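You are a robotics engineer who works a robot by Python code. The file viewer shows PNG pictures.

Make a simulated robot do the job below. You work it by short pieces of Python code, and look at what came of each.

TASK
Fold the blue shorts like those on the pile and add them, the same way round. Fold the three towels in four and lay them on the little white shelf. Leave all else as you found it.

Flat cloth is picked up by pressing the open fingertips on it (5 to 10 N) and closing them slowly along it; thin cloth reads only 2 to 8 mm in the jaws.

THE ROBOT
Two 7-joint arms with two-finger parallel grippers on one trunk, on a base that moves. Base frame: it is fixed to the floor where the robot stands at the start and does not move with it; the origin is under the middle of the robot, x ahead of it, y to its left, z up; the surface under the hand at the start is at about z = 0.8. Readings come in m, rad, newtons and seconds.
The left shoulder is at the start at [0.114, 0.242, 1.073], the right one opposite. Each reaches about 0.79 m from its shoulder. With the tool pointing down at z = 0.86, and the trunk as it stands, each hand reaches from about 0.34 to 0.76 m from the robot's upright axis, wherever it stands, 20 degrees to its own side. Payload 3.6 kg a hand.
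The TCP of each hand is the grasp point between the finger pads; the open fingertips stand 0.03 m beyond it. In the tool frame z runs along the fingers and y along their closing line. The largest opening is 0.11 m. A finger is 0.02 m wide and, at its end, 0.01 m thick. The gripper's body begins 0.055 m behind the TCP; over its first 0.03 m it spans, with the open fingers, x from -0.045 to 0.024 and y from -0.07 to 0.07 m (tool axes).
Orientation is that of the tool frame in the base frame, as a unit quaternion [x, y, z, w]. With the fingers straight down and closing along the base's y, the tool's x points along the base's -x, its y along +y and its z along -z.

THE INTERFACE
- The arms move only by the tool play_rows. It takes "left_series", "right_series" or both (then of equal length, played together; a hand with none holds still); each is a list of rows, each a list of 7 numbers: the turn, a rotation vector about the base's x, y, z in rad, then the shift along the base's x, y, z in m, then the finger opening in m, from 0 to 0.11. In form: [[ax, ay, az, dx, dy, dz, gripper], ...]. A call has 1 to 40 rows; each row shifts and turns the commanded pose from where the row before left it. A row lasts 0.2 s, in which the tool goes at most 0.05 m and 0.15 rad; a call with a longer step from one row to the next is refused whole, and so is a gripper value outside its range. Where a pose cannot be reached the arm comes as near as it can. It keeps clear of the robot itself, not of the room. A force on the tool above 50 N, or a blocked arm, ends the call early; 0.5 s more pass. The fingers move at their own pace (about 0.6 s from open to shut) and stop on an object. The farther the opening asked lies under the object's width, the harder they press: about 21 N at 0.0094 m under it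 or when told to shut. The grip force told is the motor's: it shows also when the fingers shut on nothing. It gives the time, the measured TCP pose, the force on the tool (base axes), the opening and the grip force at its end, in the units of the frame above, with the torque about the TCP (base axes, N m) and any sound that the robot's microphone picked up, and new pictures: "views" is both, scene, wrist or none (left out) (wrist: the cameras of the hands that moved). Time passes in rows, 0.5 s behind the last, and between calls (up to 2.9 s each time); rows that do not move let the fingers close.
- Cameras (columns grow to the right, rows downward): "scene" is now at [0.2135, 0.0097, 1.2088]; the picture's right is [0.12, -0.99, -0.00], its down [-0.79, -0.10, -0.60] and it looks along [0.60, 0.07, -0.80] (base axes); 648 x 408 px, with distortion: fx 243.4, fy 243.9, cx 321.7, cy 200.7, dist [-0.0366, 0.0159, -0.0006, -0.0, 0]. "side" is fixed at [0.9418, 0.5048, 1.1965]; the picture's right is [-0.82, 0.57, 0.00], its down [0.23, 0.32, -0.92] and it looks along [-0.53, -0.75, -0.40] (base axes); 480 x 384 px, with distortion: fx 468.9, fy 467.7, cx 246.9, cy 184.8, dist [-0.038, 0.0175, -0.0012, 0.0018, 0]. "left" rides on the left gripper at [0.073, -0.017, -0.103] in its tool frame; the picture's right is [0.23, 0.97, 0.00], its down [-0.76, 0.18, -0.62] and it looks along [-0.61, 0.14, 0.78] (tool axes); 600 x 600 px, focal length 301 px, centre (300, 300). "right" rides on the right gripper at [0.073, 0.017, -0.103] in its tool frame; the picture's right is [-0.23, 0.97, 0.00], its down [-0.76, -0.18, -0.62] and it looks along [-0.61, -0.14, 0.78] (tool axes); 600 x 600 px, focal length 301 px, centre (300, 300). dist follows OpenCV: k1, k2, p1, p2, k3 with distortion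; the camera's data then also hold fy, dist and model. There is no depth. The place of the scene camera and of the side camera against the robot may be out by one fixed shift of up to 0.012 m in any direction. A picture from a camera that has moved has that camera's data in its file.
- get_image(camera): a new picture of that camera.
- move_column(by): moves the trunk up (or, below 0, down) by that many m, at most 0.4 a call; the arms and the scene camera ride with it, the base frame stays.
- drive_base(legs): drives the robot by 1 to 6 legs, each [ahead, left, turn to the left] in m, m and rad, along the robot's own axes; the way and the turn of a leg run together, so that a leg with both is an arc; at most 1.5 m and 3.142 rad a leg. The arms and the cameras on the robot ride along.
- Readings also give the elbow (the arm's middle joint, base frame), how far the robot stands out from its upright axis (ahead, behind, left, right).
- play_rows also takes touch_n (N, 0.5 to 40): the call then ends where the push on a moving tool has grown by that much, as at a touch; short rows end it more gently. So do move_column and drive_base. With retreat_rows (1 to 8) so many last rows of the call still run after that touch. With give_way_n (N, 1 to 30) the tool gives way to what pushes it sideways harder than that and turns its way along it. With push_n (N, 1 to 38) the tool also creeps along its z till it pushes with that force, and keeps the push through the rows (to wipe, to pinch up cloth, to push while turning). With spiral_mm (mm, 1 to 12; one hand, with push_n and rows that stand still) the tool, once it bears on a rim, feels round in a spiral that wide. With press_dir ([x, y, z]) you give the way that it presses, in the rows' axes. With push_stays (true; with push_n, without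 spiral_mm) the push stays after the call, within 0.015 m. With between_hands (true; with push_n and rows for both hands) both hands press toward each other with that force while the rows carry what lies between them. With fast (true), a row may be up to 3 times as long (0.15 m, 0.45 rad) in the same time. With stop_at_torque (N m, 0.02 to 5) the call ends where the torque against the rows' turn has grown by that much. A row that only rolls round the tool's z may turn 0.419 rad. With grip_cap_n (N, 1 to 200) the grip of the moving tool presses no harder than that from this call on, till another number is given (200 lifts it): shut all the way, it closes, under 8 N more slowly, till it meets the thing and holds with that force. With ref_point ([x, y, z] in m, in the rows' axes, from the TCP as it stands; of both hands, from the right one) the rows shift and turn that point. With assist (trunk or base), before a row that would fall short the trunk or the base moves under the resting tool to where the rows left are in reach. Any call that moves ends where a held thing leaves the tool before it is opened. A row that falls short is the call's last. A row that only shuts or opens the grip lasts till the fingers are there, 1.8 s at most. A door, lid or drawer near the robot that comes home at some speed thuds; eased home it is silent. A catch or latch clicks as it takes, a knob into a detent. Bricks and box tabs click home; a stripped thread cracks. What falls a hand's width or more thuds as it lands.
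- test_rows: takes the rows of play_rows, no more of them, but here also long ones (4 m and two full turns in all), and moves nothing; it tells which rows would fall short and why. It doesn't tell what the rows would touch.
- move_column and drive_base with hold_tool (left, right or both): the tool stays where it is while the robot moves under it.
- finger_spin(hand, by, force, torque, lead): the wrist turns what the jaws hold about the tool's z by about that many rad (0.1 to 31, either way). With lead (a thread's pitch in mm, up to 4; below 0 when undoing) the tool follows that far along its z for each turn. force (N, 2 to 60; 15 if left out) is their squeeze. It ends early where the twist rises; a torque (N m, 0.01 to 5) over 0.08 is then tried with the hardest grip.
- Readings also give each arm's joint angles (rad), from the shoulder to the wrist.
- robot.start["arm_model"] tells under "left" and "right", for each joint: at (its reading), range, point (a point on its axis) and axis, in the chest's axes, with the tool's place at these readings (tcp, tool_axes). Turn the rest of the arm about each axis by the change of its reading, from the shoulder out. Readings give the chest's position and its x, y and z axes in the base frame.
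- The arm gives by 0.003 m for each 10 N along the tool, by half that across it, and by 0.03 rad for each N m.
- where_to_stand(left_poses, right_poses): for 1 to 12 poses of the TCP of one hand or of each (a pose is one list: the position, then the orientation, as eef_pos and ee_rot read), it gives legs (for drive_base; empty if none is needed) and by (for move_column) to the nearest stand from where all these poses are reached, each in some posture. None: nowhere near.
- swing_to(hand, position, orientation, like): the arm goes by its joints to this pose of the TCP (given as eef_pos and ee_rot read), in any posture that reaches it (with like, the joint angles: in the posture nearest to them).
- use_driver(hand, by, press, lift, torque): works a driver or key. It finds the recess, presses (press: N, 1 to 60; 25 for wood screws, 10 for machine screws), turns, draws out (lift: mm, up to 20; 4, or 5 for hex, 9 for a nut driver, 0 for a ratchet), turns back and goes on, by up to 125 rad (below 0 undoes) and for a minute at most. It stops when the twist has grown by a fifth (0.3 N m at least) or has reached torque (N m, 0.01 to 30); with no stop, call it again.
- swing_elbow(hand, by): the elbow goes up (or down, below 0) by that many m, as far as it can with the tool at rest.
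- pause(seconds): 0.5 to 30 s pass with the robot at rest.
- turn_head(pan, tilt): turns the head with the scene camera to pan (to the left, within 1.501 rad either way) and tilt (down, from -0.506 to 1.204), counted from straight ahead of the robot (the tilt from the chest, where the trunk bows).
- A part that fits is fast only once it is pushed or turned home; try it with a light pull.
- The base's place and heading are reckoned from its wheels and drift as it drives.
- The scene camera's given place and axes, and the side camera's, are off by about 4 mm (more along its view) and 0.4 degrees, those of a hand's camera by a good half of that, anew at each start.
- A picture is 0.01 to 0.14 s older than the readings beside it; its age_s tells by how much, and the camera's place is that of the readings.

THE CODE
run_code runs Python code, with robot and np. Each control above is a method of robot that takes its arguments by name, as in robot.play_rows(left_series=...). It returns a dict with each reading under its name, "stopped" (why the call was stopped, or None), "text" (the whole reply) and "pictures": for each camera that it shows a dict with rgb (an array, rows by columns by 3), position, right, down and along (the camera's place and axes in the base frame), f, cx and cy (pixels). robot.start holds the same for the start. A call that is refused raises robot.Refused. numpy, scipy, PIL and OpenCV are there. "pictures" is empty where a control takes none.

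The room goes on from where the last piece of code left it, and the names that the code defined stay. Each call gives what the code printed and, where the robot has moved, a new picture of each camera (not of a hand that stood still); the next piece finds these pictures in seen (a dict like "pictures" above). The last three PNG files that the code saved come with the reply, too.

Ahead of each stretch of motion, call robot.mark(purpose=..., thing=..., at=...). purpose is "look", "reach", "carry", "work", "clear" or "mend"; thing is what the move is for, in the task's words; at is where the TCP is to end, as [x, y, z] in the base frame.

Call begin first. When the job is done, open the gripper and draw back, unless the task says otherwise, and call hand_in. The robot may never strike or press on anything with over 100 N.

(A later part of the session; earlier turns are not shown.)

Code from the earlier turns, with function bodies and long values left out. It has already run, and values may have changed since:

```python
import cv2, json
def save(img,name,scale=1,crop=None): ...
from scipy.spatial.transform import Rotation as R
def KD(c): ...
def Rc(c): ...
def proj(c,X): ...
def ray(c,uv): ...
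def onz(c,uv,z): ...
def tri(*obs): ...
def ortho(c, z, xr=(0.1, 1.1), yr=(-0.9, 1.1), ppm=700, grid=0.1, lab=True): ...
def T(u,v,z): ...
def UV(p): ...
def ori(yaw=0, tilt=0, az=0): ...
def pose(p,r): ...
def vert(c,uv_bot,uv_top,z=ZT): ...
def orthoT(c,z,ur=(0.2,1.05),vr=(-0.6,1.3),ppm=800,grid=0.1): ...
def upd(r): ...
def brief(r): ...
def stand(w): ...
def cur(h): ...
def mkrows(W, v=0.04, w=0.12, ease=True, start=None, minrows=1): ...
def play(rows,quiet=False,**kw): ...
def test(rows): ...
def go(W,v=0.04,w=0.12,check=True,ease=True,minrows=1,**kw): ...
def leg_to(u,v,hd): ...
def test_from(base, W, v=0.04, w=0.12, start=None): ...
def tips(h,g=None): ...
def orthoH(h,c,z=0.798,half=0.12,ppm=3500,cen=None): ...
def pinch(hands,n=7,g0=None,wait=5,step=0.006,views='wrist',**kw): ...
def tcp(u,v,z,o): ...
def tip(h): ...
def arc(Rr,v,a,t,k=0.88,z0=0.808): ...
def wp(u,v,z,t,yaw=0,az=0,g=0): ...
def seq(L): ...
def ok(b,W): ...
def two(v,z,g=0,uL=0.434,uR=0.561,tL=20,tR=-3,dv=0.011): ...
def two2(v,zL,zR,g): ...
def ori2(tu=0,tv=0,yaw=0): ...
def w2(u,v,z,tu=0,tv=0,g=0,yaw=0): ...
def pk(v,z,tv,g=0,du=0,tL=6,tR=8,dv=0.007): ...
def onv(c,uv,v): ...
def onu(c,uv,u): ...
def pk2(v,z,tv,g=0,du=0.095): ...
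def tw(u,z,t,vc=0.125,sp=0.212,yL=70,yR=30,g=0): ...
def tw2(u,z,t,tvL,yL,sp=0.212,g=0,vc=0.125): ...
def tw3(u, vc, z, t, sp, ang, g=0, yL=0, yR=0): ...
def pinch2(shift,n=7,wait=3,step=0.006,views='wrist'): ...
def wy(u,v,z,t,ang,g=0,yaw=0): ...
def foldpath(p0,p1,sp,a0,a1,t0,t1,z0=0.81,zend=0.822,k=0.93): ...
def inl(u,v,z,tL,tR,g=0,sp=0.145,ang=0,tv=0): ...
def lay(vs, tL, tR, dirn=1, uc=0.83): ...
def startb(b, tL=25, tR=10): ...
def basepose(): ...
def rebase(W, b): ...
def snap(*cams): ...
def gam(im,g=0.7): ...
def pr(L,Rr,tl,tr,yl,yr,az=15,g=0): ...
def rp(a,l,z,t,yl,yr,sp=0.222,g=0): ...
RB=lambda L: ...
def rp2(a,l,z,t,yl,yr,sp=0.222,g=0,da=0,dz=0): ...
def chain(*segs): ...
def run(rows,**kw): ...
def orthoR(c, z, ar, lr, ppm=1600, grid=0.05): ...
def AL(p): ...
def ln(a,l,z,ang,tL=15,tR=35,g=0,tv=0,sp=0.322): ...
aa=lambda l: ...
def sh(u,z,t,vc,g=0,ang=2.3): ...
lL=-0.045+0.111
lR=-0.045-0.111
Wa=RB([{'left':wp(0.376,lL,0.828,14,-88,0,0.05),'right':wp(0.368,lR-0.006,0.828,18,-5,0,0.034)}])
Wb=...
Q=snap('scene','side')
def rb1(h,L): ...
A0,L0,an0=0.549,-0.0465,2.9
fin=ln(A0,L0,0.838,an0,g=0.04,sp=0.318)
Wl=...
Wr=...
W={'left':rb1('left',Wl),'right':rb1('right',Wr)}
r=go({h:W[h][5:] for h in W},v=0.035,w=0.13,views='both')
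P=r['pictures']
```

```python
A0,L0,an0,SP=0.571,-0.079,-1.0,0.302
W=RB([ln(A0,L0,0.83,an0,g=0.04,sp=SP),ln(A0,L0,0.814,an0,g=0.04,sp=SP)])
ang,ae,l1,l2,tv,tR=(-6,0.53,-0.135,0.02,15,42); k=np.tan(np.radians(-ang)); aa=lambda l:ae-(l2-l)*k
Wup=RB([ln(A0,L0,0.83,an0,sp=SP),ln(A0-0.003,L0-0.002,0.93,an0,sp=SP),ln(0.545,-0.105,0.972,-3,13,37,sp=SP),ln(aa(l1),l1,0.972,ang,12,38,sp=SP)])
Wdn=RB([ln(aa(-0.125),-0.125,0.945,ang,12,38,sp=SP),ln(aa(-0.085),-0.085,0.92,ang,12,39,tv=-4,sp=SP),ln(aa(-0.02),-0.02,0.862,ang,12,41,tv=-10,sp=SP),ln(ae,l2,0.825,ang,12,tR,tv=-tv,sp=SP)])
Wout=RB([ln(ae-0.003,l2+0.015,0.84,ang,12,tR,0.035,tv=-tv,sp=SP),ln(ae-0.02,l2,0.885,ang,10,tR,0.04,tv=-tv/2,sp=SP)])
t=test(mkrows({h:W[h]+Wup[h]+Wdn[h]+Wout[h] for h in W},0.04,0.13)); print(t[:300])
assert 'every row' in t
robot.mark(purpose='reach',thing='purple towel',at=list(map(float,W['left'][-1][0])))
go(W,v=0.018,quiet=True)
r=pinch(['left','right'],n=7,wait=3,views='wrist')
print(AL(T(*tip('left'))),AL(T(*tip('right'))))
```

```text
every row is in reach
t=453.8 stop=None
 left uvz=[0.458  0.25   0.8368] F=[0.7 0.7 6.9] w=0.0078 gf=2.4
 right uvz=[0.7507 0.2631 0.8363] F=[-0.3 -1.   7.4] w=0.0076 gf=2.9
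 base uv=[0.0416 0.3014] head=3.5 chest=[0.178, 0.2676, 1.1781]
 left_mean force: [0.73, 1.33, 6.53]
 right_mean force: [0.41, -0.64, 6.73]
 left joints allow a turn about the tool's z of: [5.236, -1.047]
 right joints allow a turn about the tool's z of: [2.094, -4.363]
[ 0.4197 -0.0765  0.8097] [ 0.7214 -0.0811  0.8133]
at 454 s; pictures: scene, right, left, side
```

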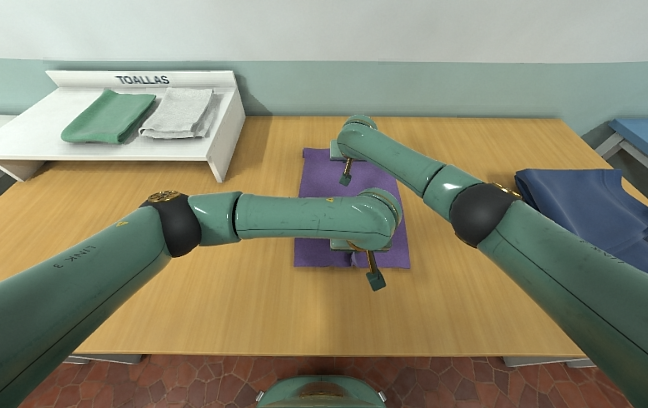

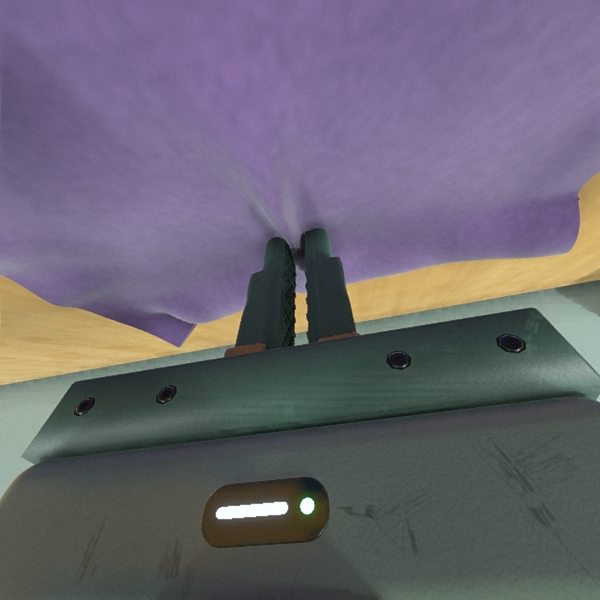

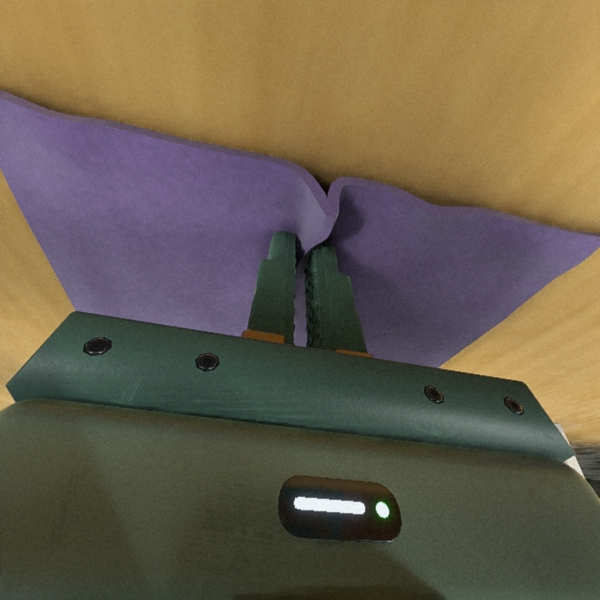

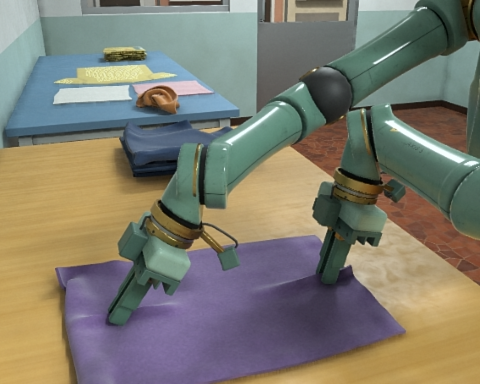

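```python
robot.mark(purpose='work',thing='purple towel: first fold',at=list(map(float,Wup['left'][-1][0])))
rows=mkrows(Wup,0.022,0.1)
rows={h:np.vstack([np.zeros((2,7)),rows[h]]) for h in rows}
r=run(rows,views='both')
```

```text
t=457.1 stop=None
 left uvz=[0.4066 0.2051 0.9971] F=[ 0.6  0.6 -0.4] w=0.0041 gf=20.2
 right uvz=[0.6963 0.191  0.9922] F=[ 0.6 -0.4 -0.3] w=0.0041 gf=20.7
 base uv=[0.0416 0.3014] head=3.5 chest=[0.1794, 0.2671, 1.1782]
 left joints allow a turn about the tool's z of: [5.76, -1.222]
 right joints allow a turn about the tool's z of: [1.92, -4.712]
at 458 s; pictures: scene, right, left, side
```

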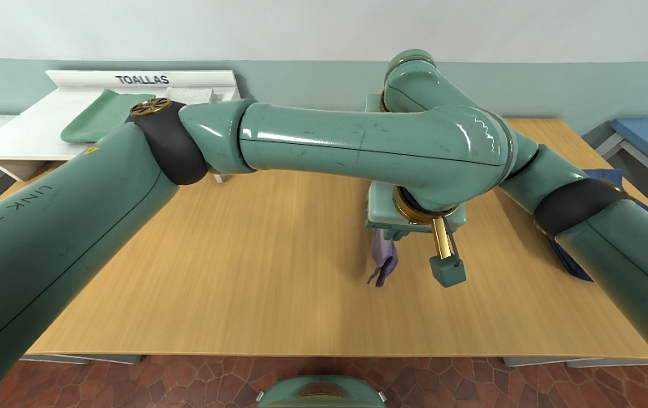

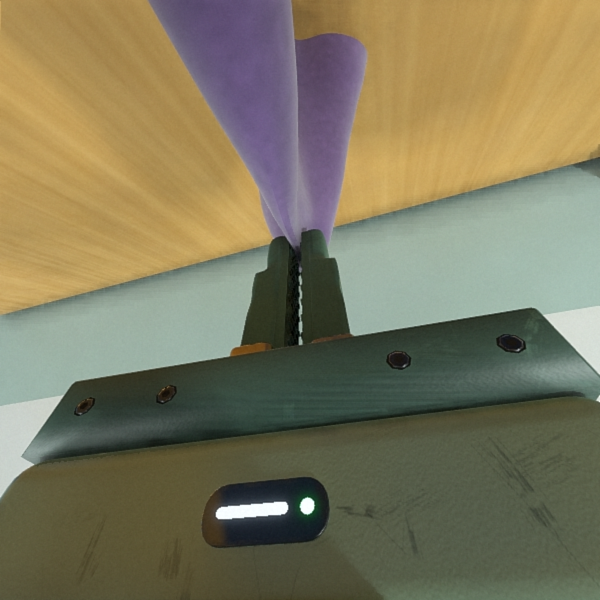

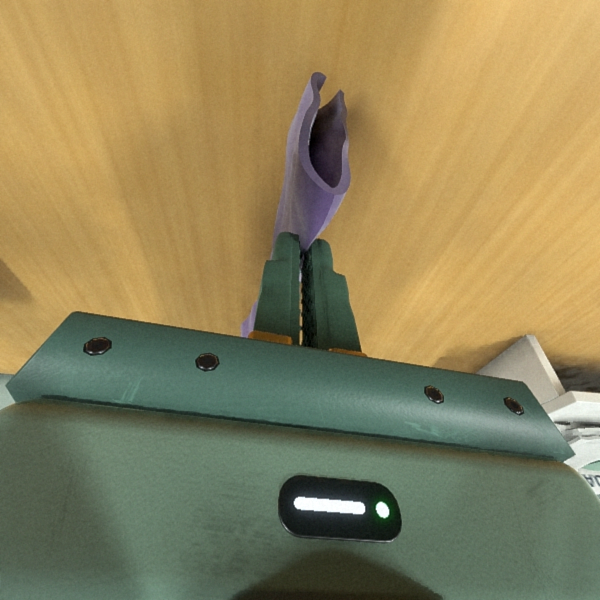

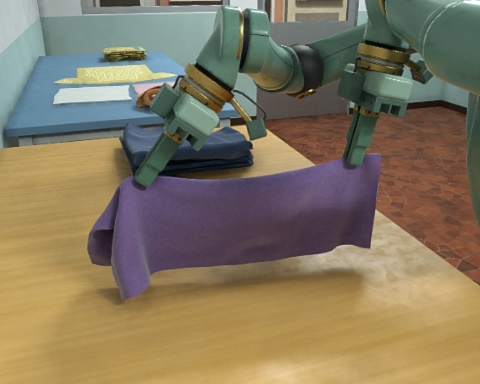

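```python
Q=snap('side','right','scene')
save(gam(Q['side']['rgb'],0.6)[150:310,70:240],'sd.png',6)
save(gam(Q['right']['rgb'],0.6)[0:280,140:420],'w.png',3)
```

```text
at 460 s; pictures: sd.png, w.png
```

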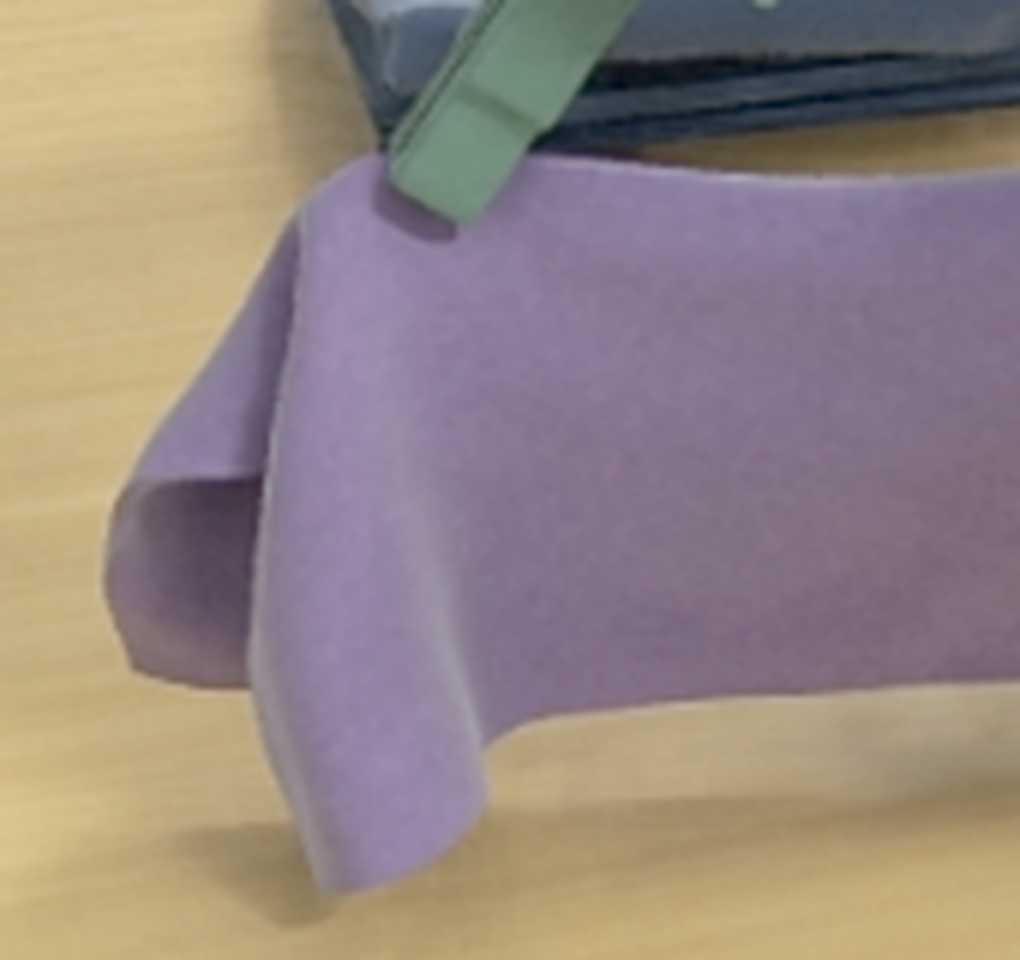

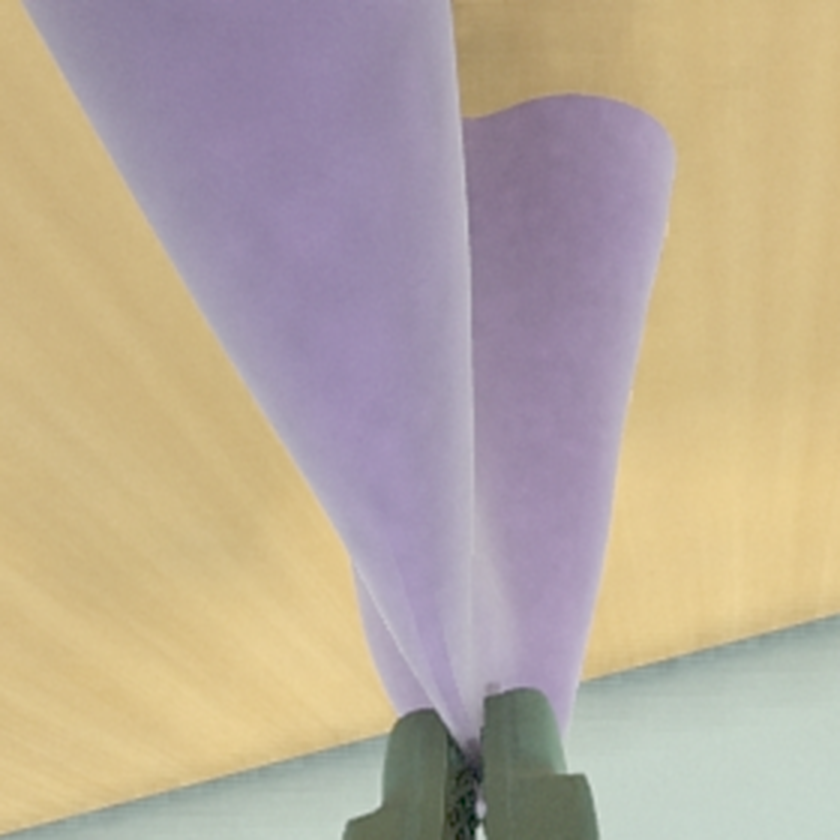

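```python
print(AL(T(*tip('left'))),AL(T(*tip('right'))))
def l2h(aN,lN,zN,aF,lF,zF,tL,tR,ang=-4,gL=0,gR=0):
    return {'left':wy(aN,lN,zN,tL,ang,gL),'right':wy(aF,lF,zF,tR,ang,gR)}
W=RB([l2h(0.42,-0.095,0.98,0.72,-0.12,0.98,14,42),l2h(0.465,-0.075,0.975,0.765,-0.095,0.972,16,45),l2h(0.43,-0.07,0.958,0.728,-0.09,0.93,17,40),l2h(0.395,-0.065,0.94,0.685,-0.085,0.87,18,34),l2h(0.362,-0.06,0.92,0.64,-0.08,0.822,16,28)])
robot.mark(purpose='mend',thing='purple towel: grip the far end anew',at=list(map(float,W['right'][-1][0])))
r=go(W,v=0.022,w=0.1,views='both')
Q=snap('side','right','scene')
save(gam(Q['side']['rgb'],0.7)[150:384,70:440],'sd.png',3)
```

```text
[ 0.3643 -0.1185  0.9697] [ 0.6638 -0.1513  0.97  ]
t=463.7 stop=None
 left uvz=[0.3987 0.2627 0.9461] F=[ 0.9  0.7 -0.4] w=0.0041 gf=20.8
 right uvz=[0.6718 0.2595 0.8465] F=[ 1.7 -0.1  2.3] w=0.0041 gf=21.0
 base uv=[0.0416 0.3014] head=3.5 chest=[0.1792, 0.267, 1.1773]
 left joints allow a turn about the tool's z of: [5.934, -0.349]
 right joints allow a turn about the tool's z of: [2.094, -4.712]
at 464 s; pictures: scene, right, left, side, sd.png
```

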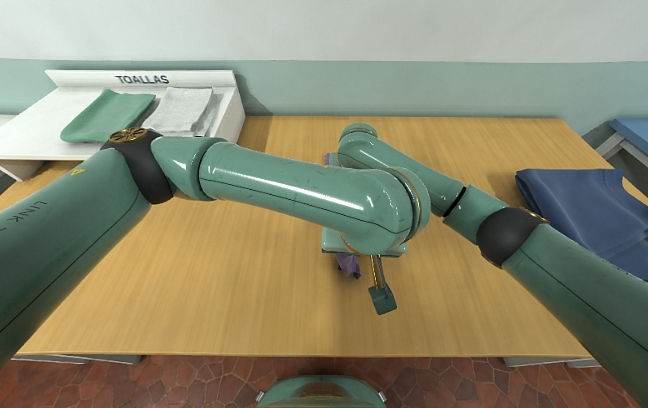

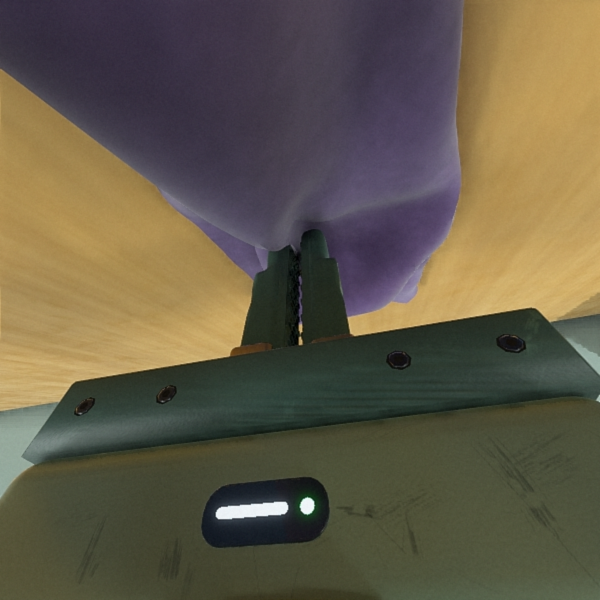

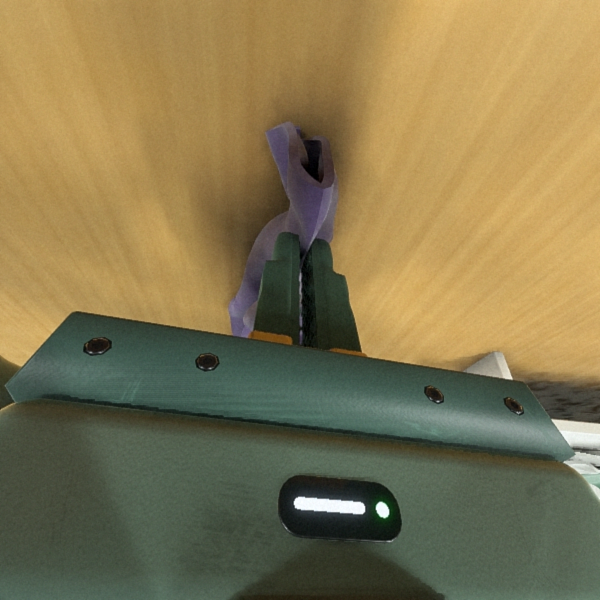

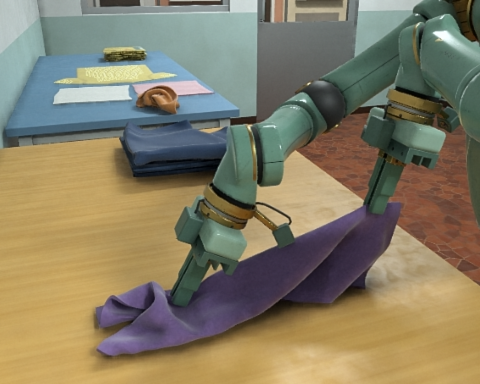

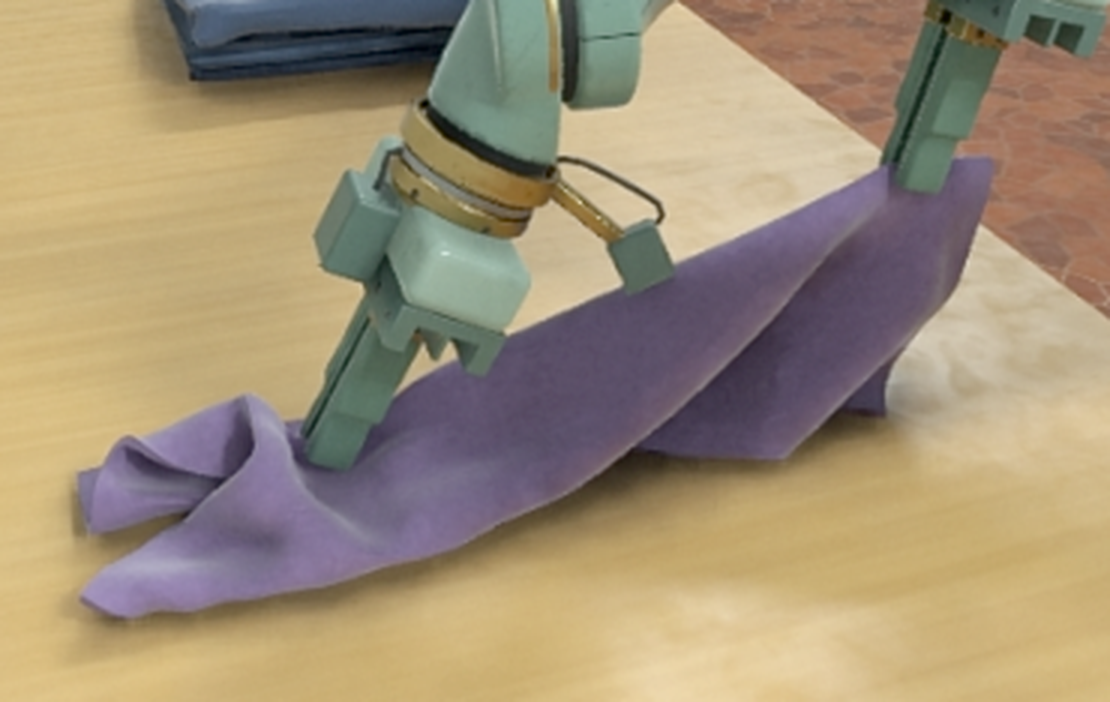

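```python
Wa={'right':rb1('right',[wy(0.64,-0.08,0.824,28,-4,0.03)])}
Wb={'right':rb1('right',[wy(0.635,-0.08,0.86,27,-4,0.036),wy(0.68,-0.085,0.895,27,-4,0.04),wy(0.745,-0.085,0.90,35,-4,0.04)])}
robot.mark(purpose='mend',thing='purple towel: grip the far end anew',at=list(map(float,Wb['right'][-1][0])))
r=run(chain((Wa,dict(minrows=3)),(Wb,dict(v=0.025,w=0.12))),views='both')
Q=snap('side','right','scene')
save(gam(Q['side']['rgb'],0.7)[260:384,70:270],'sd.png',5)
save(gam(orthoR(Q['right'],0.815,(0.58,0.82),(-0.22,0.06),3400,0.02),0.6),'w.png')
```

```text
t=466.6 stop=None
 left uvz=[0.3993 0.2625 0.9464] F=[ 0.7  0.6 -0.3] w=0.0041 gf=21.1
 right uvz=[0.7748 0.2618 0.9225] F=[ 1.1 -0.4  0.2] w=0.0388 gf=0.0
 base uv=[0.0416 0.3014] head=3.5 chest=[0.1794, 0.2669, 1.1774]
 right joints allow a turn about the tool's z of: [2.094, -4.189]
at 467 s; pictures: scene, right, side, sd.png, w.png
```

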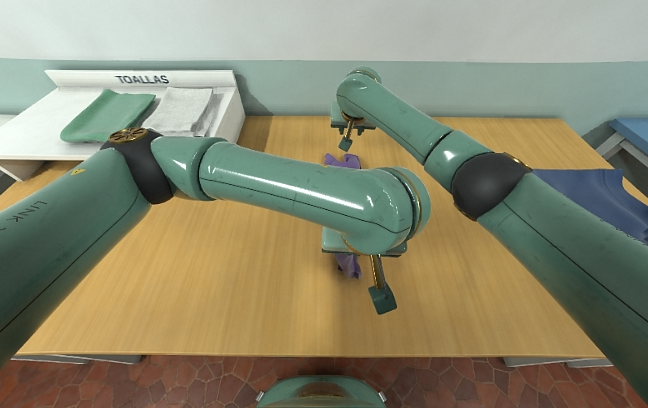

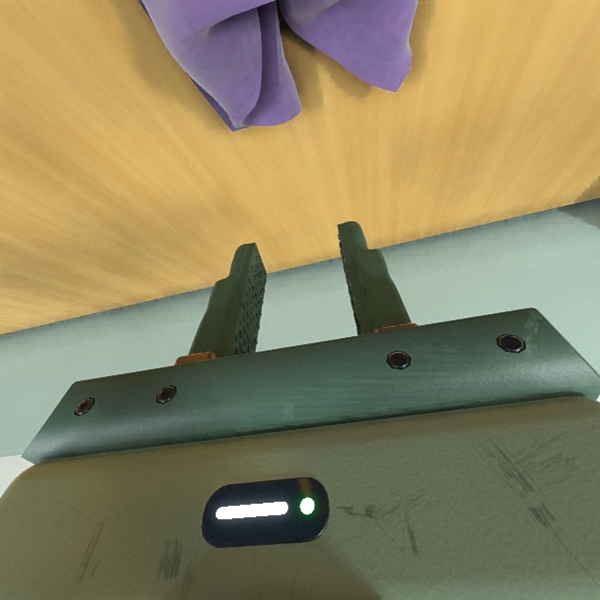

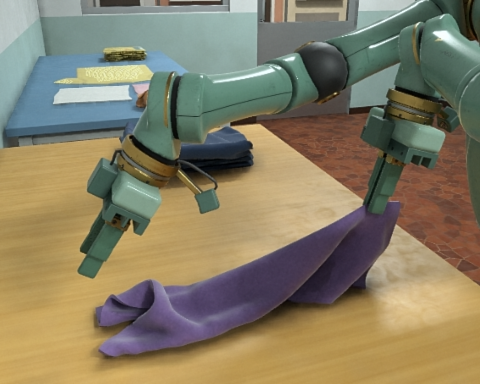

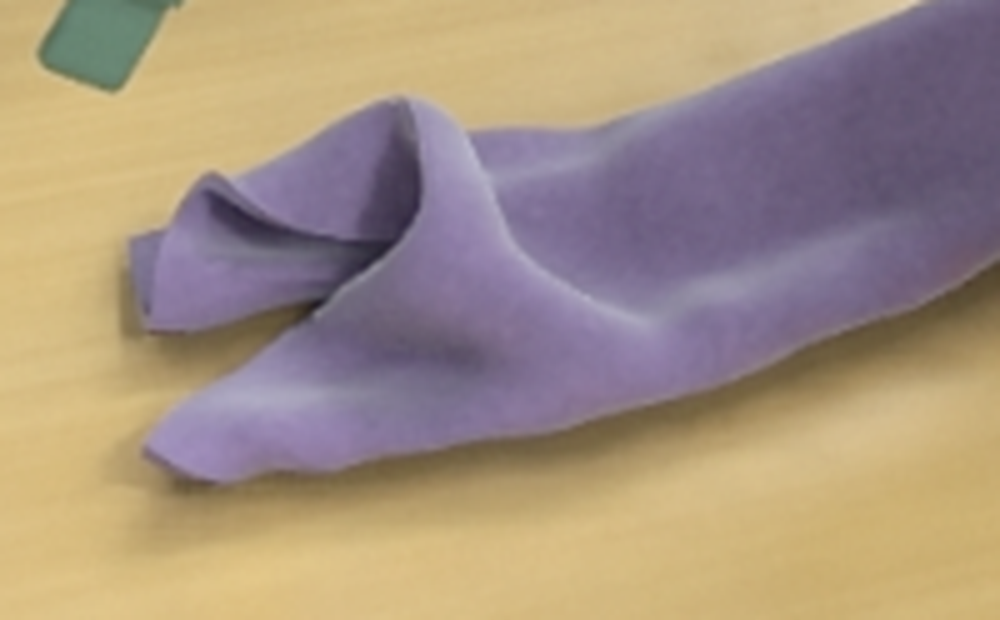

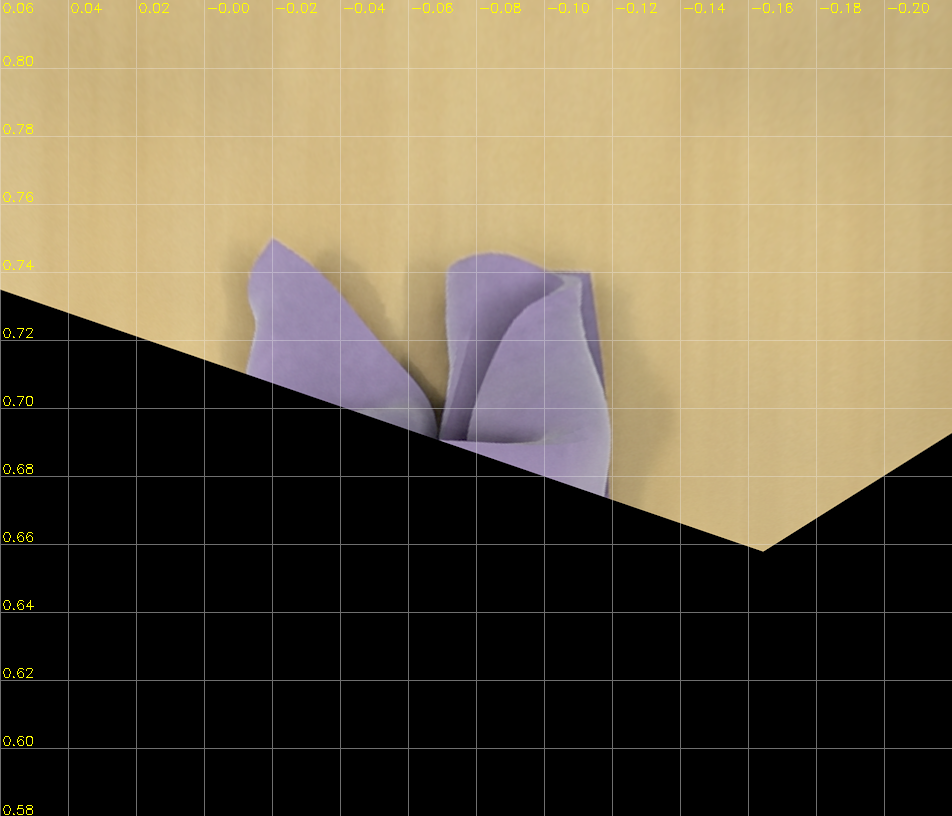

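```python
Q0=Q
W={'right':rb1('right',[wy(0.672,-0.085,0.897,24,-4,0.045)])}
robot.mark(purpose='mend',thing='purple towel: grip the far end anew',at=list(map(float,W['right'][-1][0])))
r=go(W,v=0.025,views='wrist')
Q=snap('side','right')
save(gam(Q['right']['rgb'],0.6)[20:300,160:440],'w.png',4)
sd=Q['side']; im=gam(sd['rgb'],0.7).copy()
for p in tips('right')+tips('left'):
    q=proj(sd,np.array([p]))[0]; cv2.circle(im,(int(round(q[0])),int(round(q[1]))),1,(255,0,0),-1)
save(im[190:384,70:420],'sd.png',4)
```

```text
t=468.0 stop=None
 left uvz=[0.3993 0.2629 0.9464] F=[ 1.   0.7 -0.1] w=0.0041 gf=20.2
 right uvz=[0.7064 0.2569 0.9228] F=[ 1.  -0.1  0. ] w=0.0448 gf=0.0
 base uv=[0.0416 0.3014] head=3.5 chest=[0.1795, 0.2671, 1.1776]
 right joints allow a turn about the tool's z of: [1.92, -4.363]
at 468 s; pictures: scene, right, side, w.png, sd.png
```

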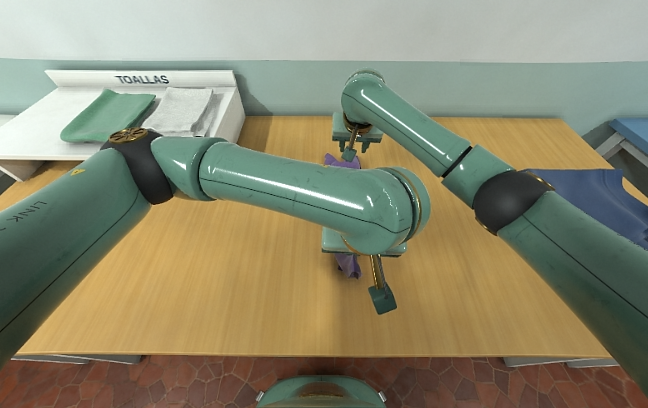

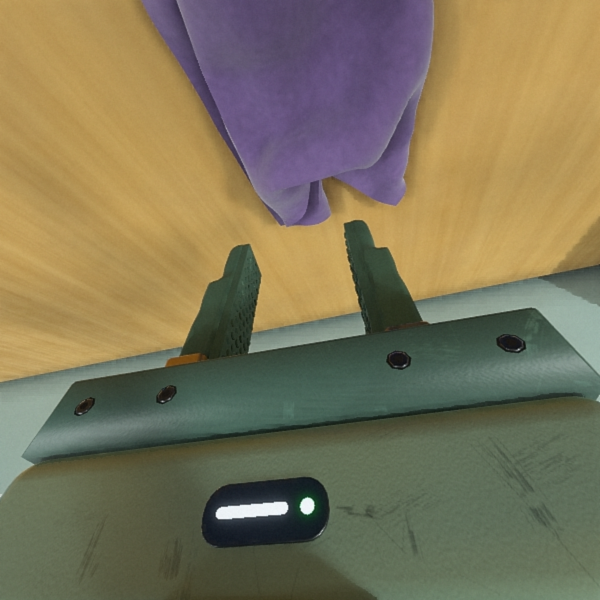

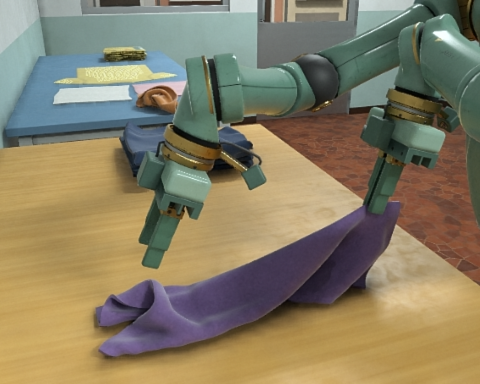

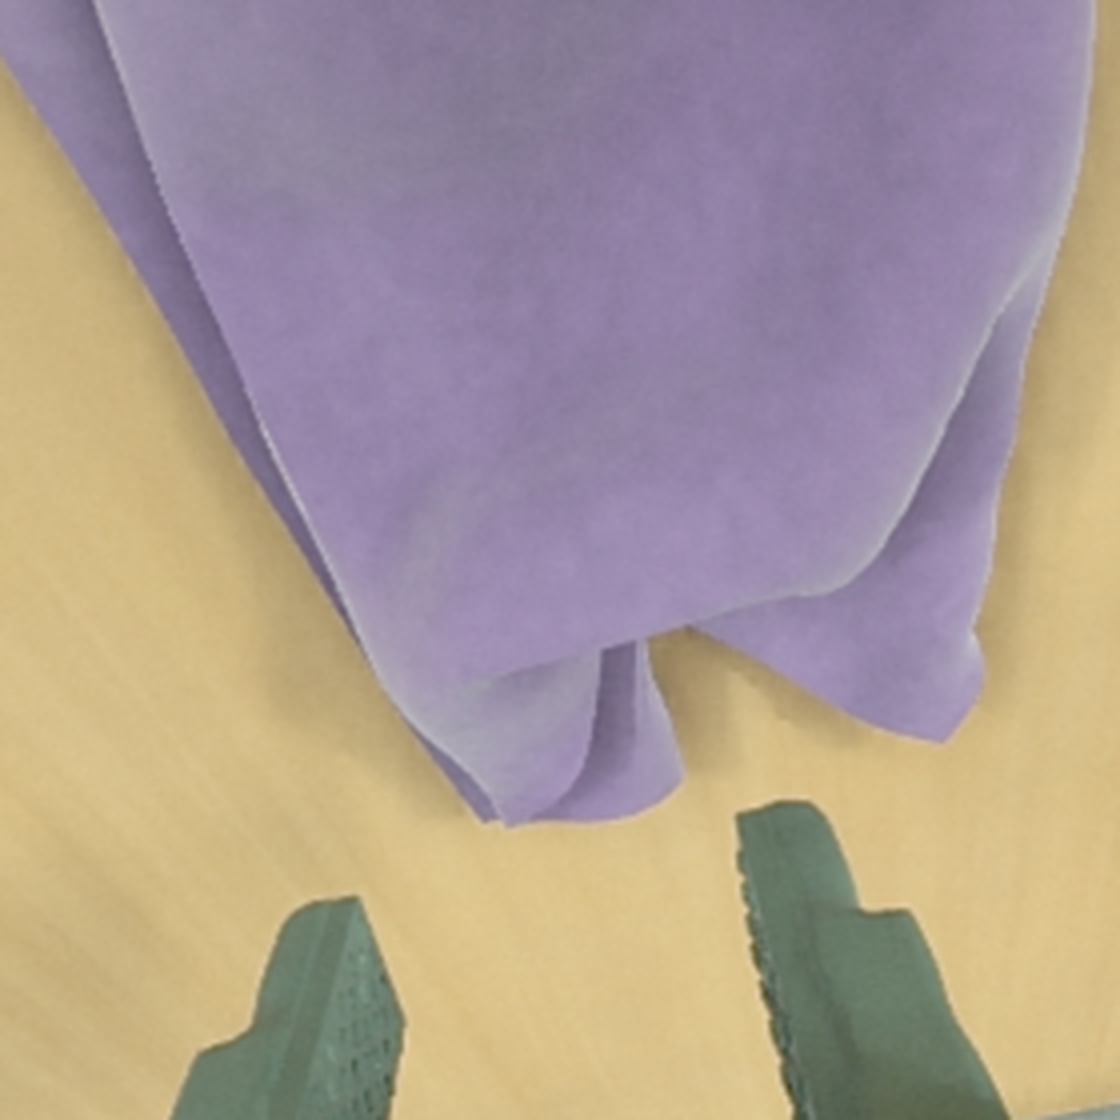

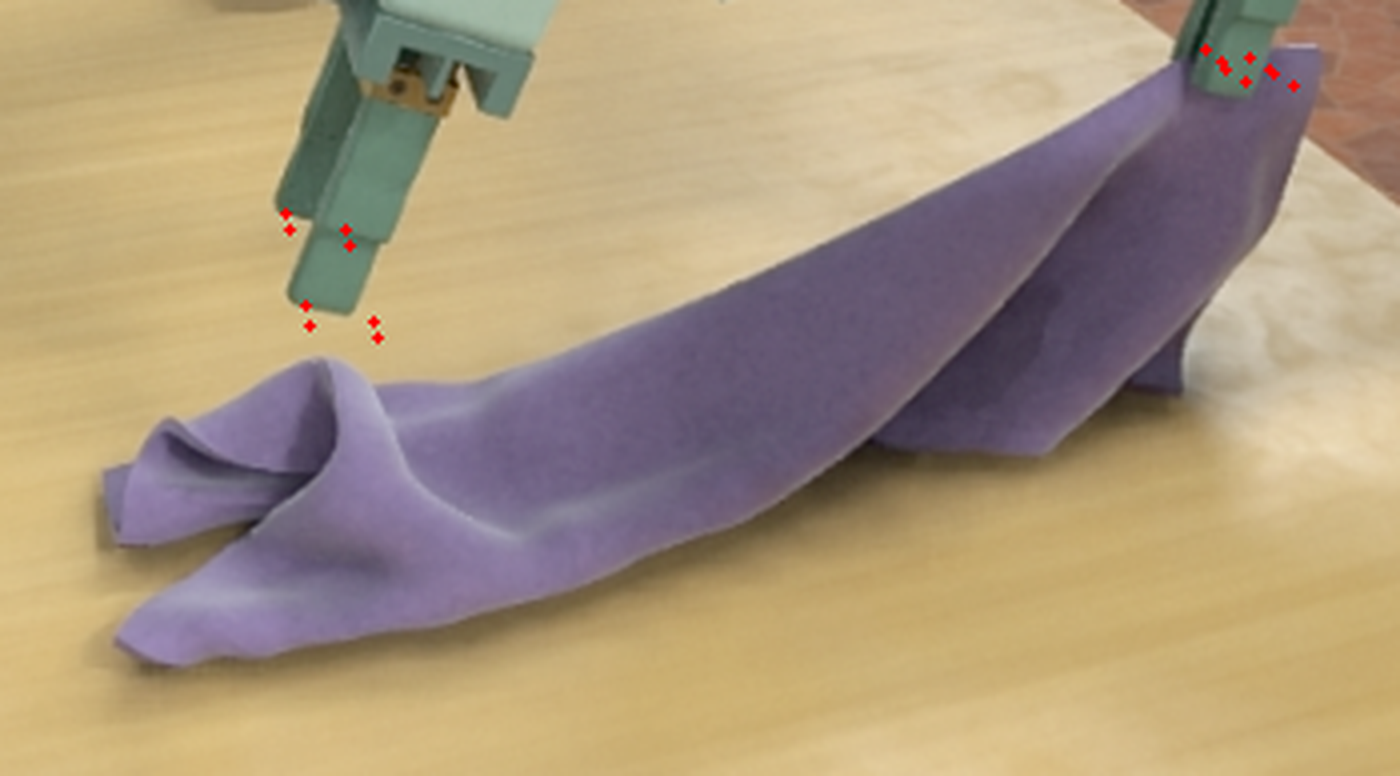

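```python
sp_=lambda p:(70+p[0]/4-.5+5.7,190+p[1]/4-.5+6.2)
S_=[(118,640),(160,600),(205,570),(255,530),(290,495),(325,465),(337,430),(335,390),(322,360),(290,370),(240,400),(195,422),(168,418),(135,465),(122,540),(104,470)]
im=cv2.resize(gam(Q['right']['rgb'],0.6)[20:300,160:440],None,fx=4,fy=4,interpolation=cv2.INTER_CUBIC)
for i,p in enumerate(S_):
    zs=np.arange(0.805,0.875,0.01)
    X=np.array([onz(sd,sp_(p),z) for z in zs]); q=(proj(Q['right'],X)+.5-[160,20])*4
    cv2.polylines(im,[q.astype(np.int32)],False,(255,255,0),1)
    for z,qq in zip(zs,q): cv2.circle(im,tuple(qq.astype(int)),3,(255,0,0),-1)
    cv2.putText(im,str(i),tuple(q[0].astype(int)+[-22,5]),0,0.6,(0,0,255),2)
save(im[350:950,250:1120],'w.png',1.6)
print(AL(onz(sd,sp_(S_[0]),0.815)),AL(onz(Q['right'],(160+945/4,20+742/4),0.815)))
```

```text
[ 0.7444 -0.0325  0.815 ] [ 0.7505 -0.02    0.815 ]
at 468 s; pictures: w.png
```

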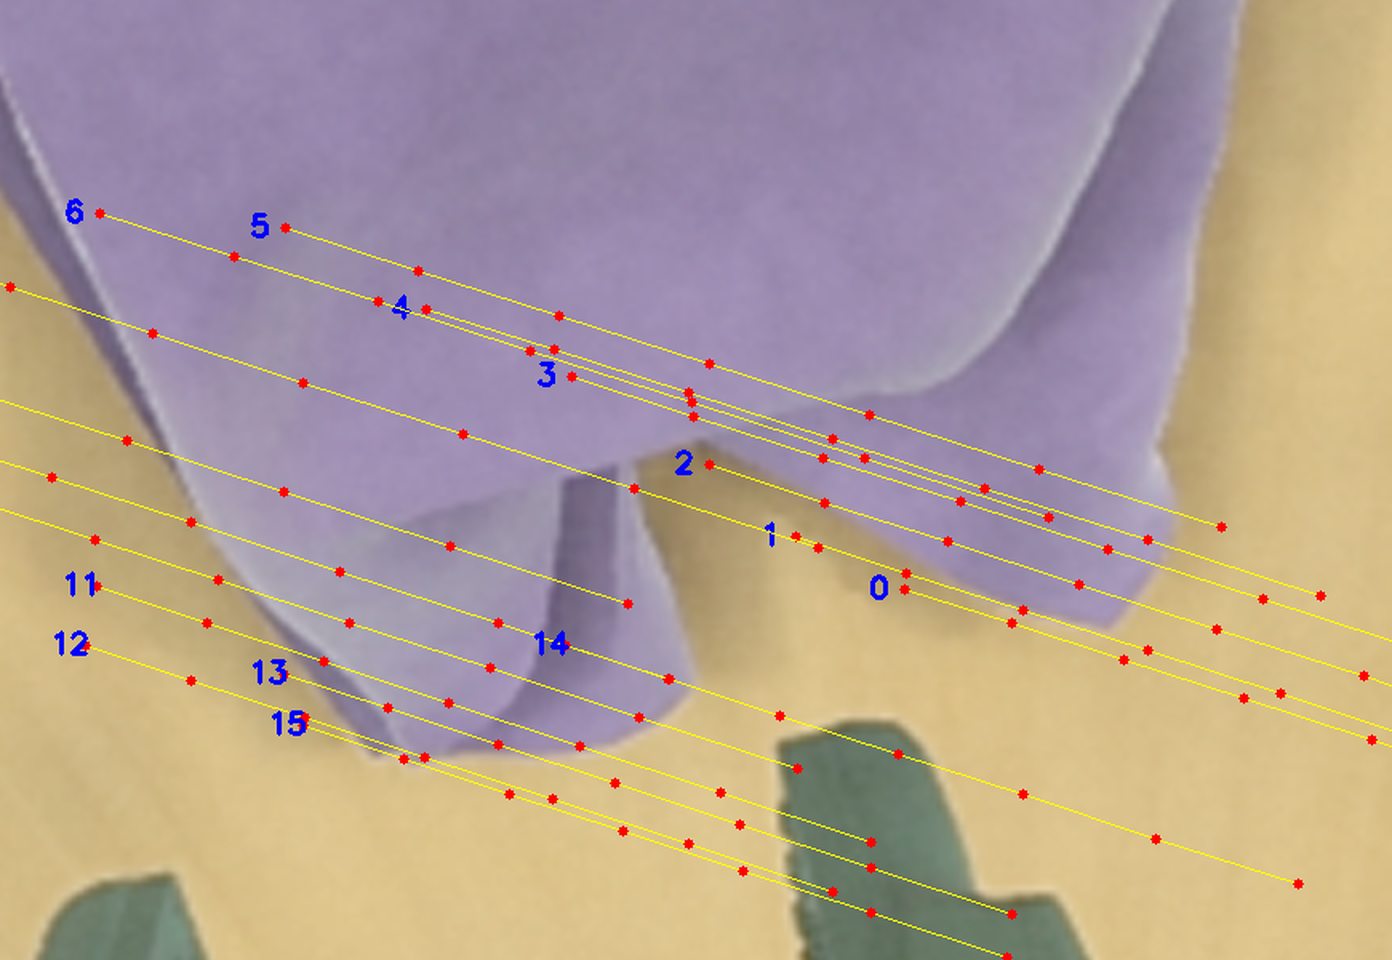

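```python
Z=[0.822,0.818,0.815,0.814,0.822,0.842,0.850,0.852,0.851,0.843,0.839,0.836,0.835,0.822,0.812,0.81]
X=np.array([onz(sd,sp_(p),z) for p,z in zip(S_,Z)])
d=np.r_[0,np.cumsum(np.linalg.norm(np.diff(X,axis=0),axis=1))]
for i in range(len(X)): print(i,AL(X[i]),round(d[i],3))
# direct stereo of the two wrist views
for nm,a,b in [('left corner',(396,92),(160+945/4,20+742/4)),('right corner',(233,131),(160+485/4,20+822/4)),('right roll',(302,108),(160+683/4,20+775/4))]:
    Xc,e=tri((Q0['right'],a),(Q['right'],b)); print(nm,AL(Xc),np.round(e,4))
save(gam(Q0['right']['rgb'],0.6)[0:150,130:430],'w.png',4)
```

```text
0 [ 0.7445 -0.0246  0.822 ] 0.0
1 [ 0.7313 -0.0408  0.818 ] 0.021
2 [ 0.7171 -0.0522  0.815 ] 0.04
3 [ 0.7    -0.0654  0.814 ] 0.061
4 [ 0.6882 -0.0676  0.822 ] 0.076
5 [ 0.6792 -0.0523  0.842 ] 0.103
6 [ 0.6739 -0.0568  0.85  ] 0.113
7 [ 0.6706 -0.0736  0.852 ] 0.13
8 [ 0.6707 -0.0917  0.851 ] 0.149
9 [ 0.6794 -0.1016  0.843 ] 0.164
10 [ 0.6963 -0.0974  0.839 ] 0.182
11 [ 0.7109 -0.0955  0.836 ] 0.197
12 [ 0.7183 -0.1021  0.835 ] 0.207
13 [ 0.7302 -0.0998  0.822 ] 0.225
14 [ 0.738  -0.0783  0.812 ] 0.25
15 [ 0.7391 -0.1169  0.81  ] 0.288
left corner [ 0.7486 -0.0203  0.8167] [0.0001 0.0001]
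right corner [ 0.746  -0.1155  0.8077] [0.0001 0.0001]
right roll [ 0.7425 -0.0716  0.8127] [0.0002 0.0002]
at 468 s; pictures: w.png
```

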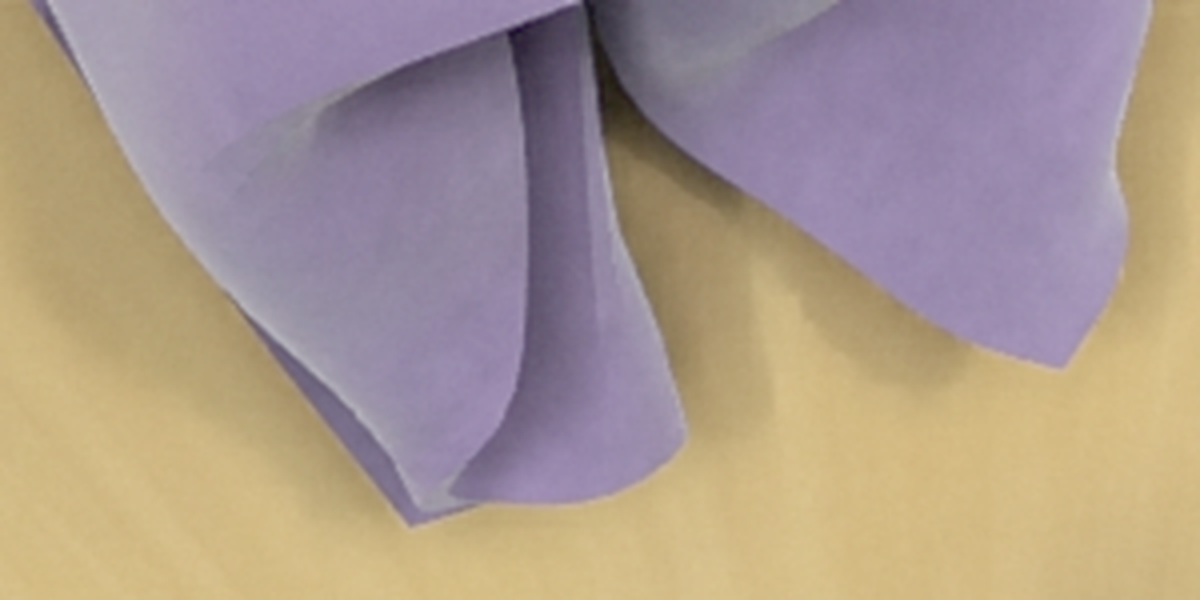

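```python
def wl(a,l,z,t,ang,tv,g): oo=R.from_euler('z',np.radians(ang))*ori2(t,tv,0); return (tcp(a,l,z,oo),oo,g)
W={'right':rb1('right',[wl(0.668,-0.08,0.872,24,-4,4,0.084),wl(0.667,-0.079,0.838,24,-4,4,0.084)])}
robot.mark(purpose='mend',thing='purple towel: grip the far end anew',at=list(map(float,W['right'][-1][0])))
r=go(W,v=0.012,views='wrist')
Q=snap('side')
save(gam(Q['side']['rgb'],0.7)[240:384,70:270],'sd.png',5)
```

```text
t=469.7 stop=None
 left uvz=[0.3992 0.2628 0.9464] F=[ 0.7  0.9 -0.2] w=0.0041 gf=20.8
 right uvz=[0.7005 0.2611 0.8623] F=[ 0.2 -0.5 -0.1] w=0.0840 gf=0.0
 base uv=[0.0416 0.3014] head=3.5 chest=[0.1794, 0.2671, 1.1776]
 right joints allow a turn about the tool's z of: [1.92, -4.363]
at 470 s; pictures: scene, right, side, sd.png
```

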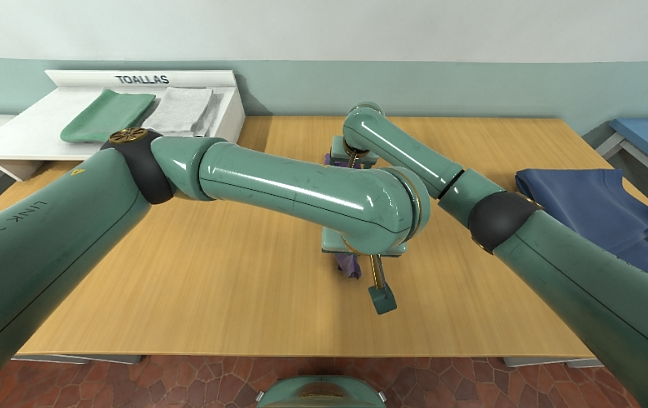

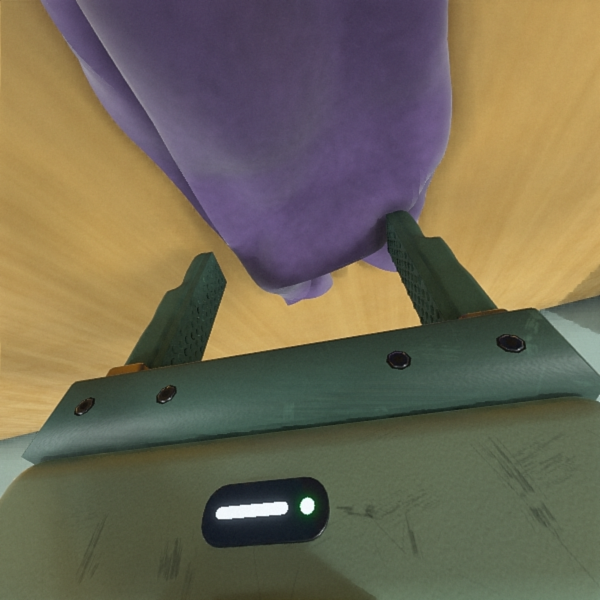

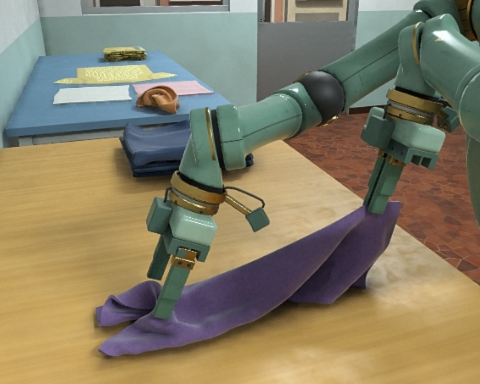

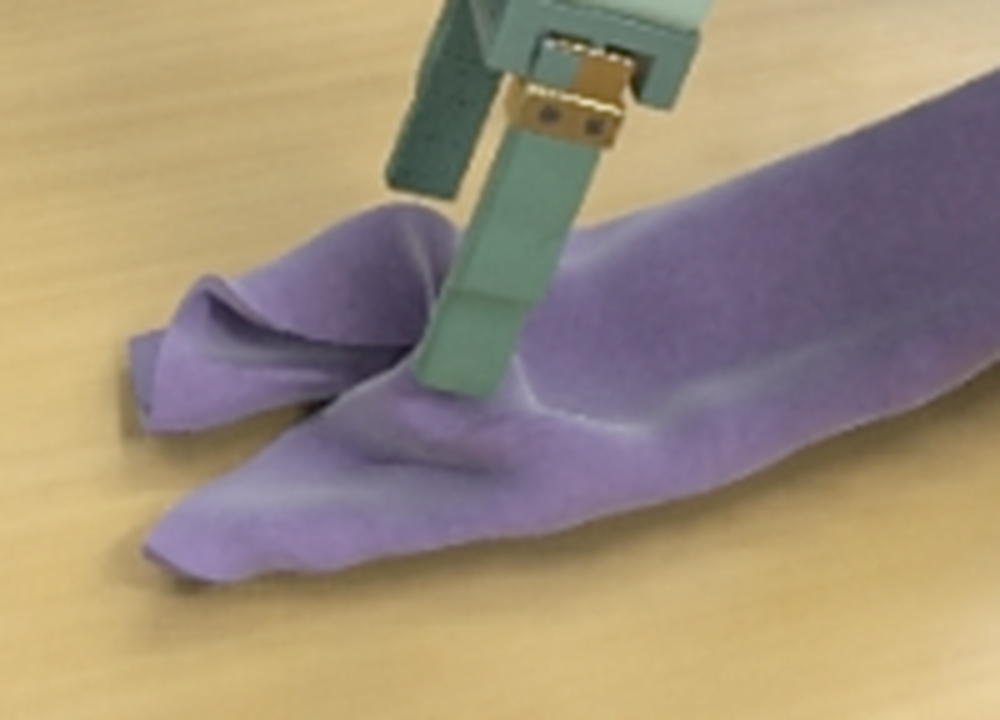

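```python
gs=list(np.arange(0.078,0.012,-0.007))+[0,0,0]
rows=np.array([[0,0,0,0,0,-0.001 if i<4 else 0,g] for i,g in enumerate(gs)])
r=play({'right':rows},views='wrist')
Q=snap('side')
save(gam(Q['side']['rgb'],0.7)[240:384,70:270],'sd.png',5)
```

```text
t=473.9 stop=None
 left uvz=[0.3992 0.2629 0.9464] F=[ 0.8  0.6 -0.3] w=0.0041 gf=20.7
 right uvz=[0.7008 0.2615 0.8591] F=[ 0.8 -0.3  0.2] w=0.0106 gf=19.3
 base uv=[0.0416 0.3014] head=3.5 chest=[0.1794, 0.2671, 1.1776]
 left_mean force: [0.78, 0.63, -0.18]
 right_mean force: [0.73, -0.17, 0.22]
 right joints allow a turn about the tool's z of: [1.92, -4.363]
at 474 s; pictures: scene, right, side, sd.png
```

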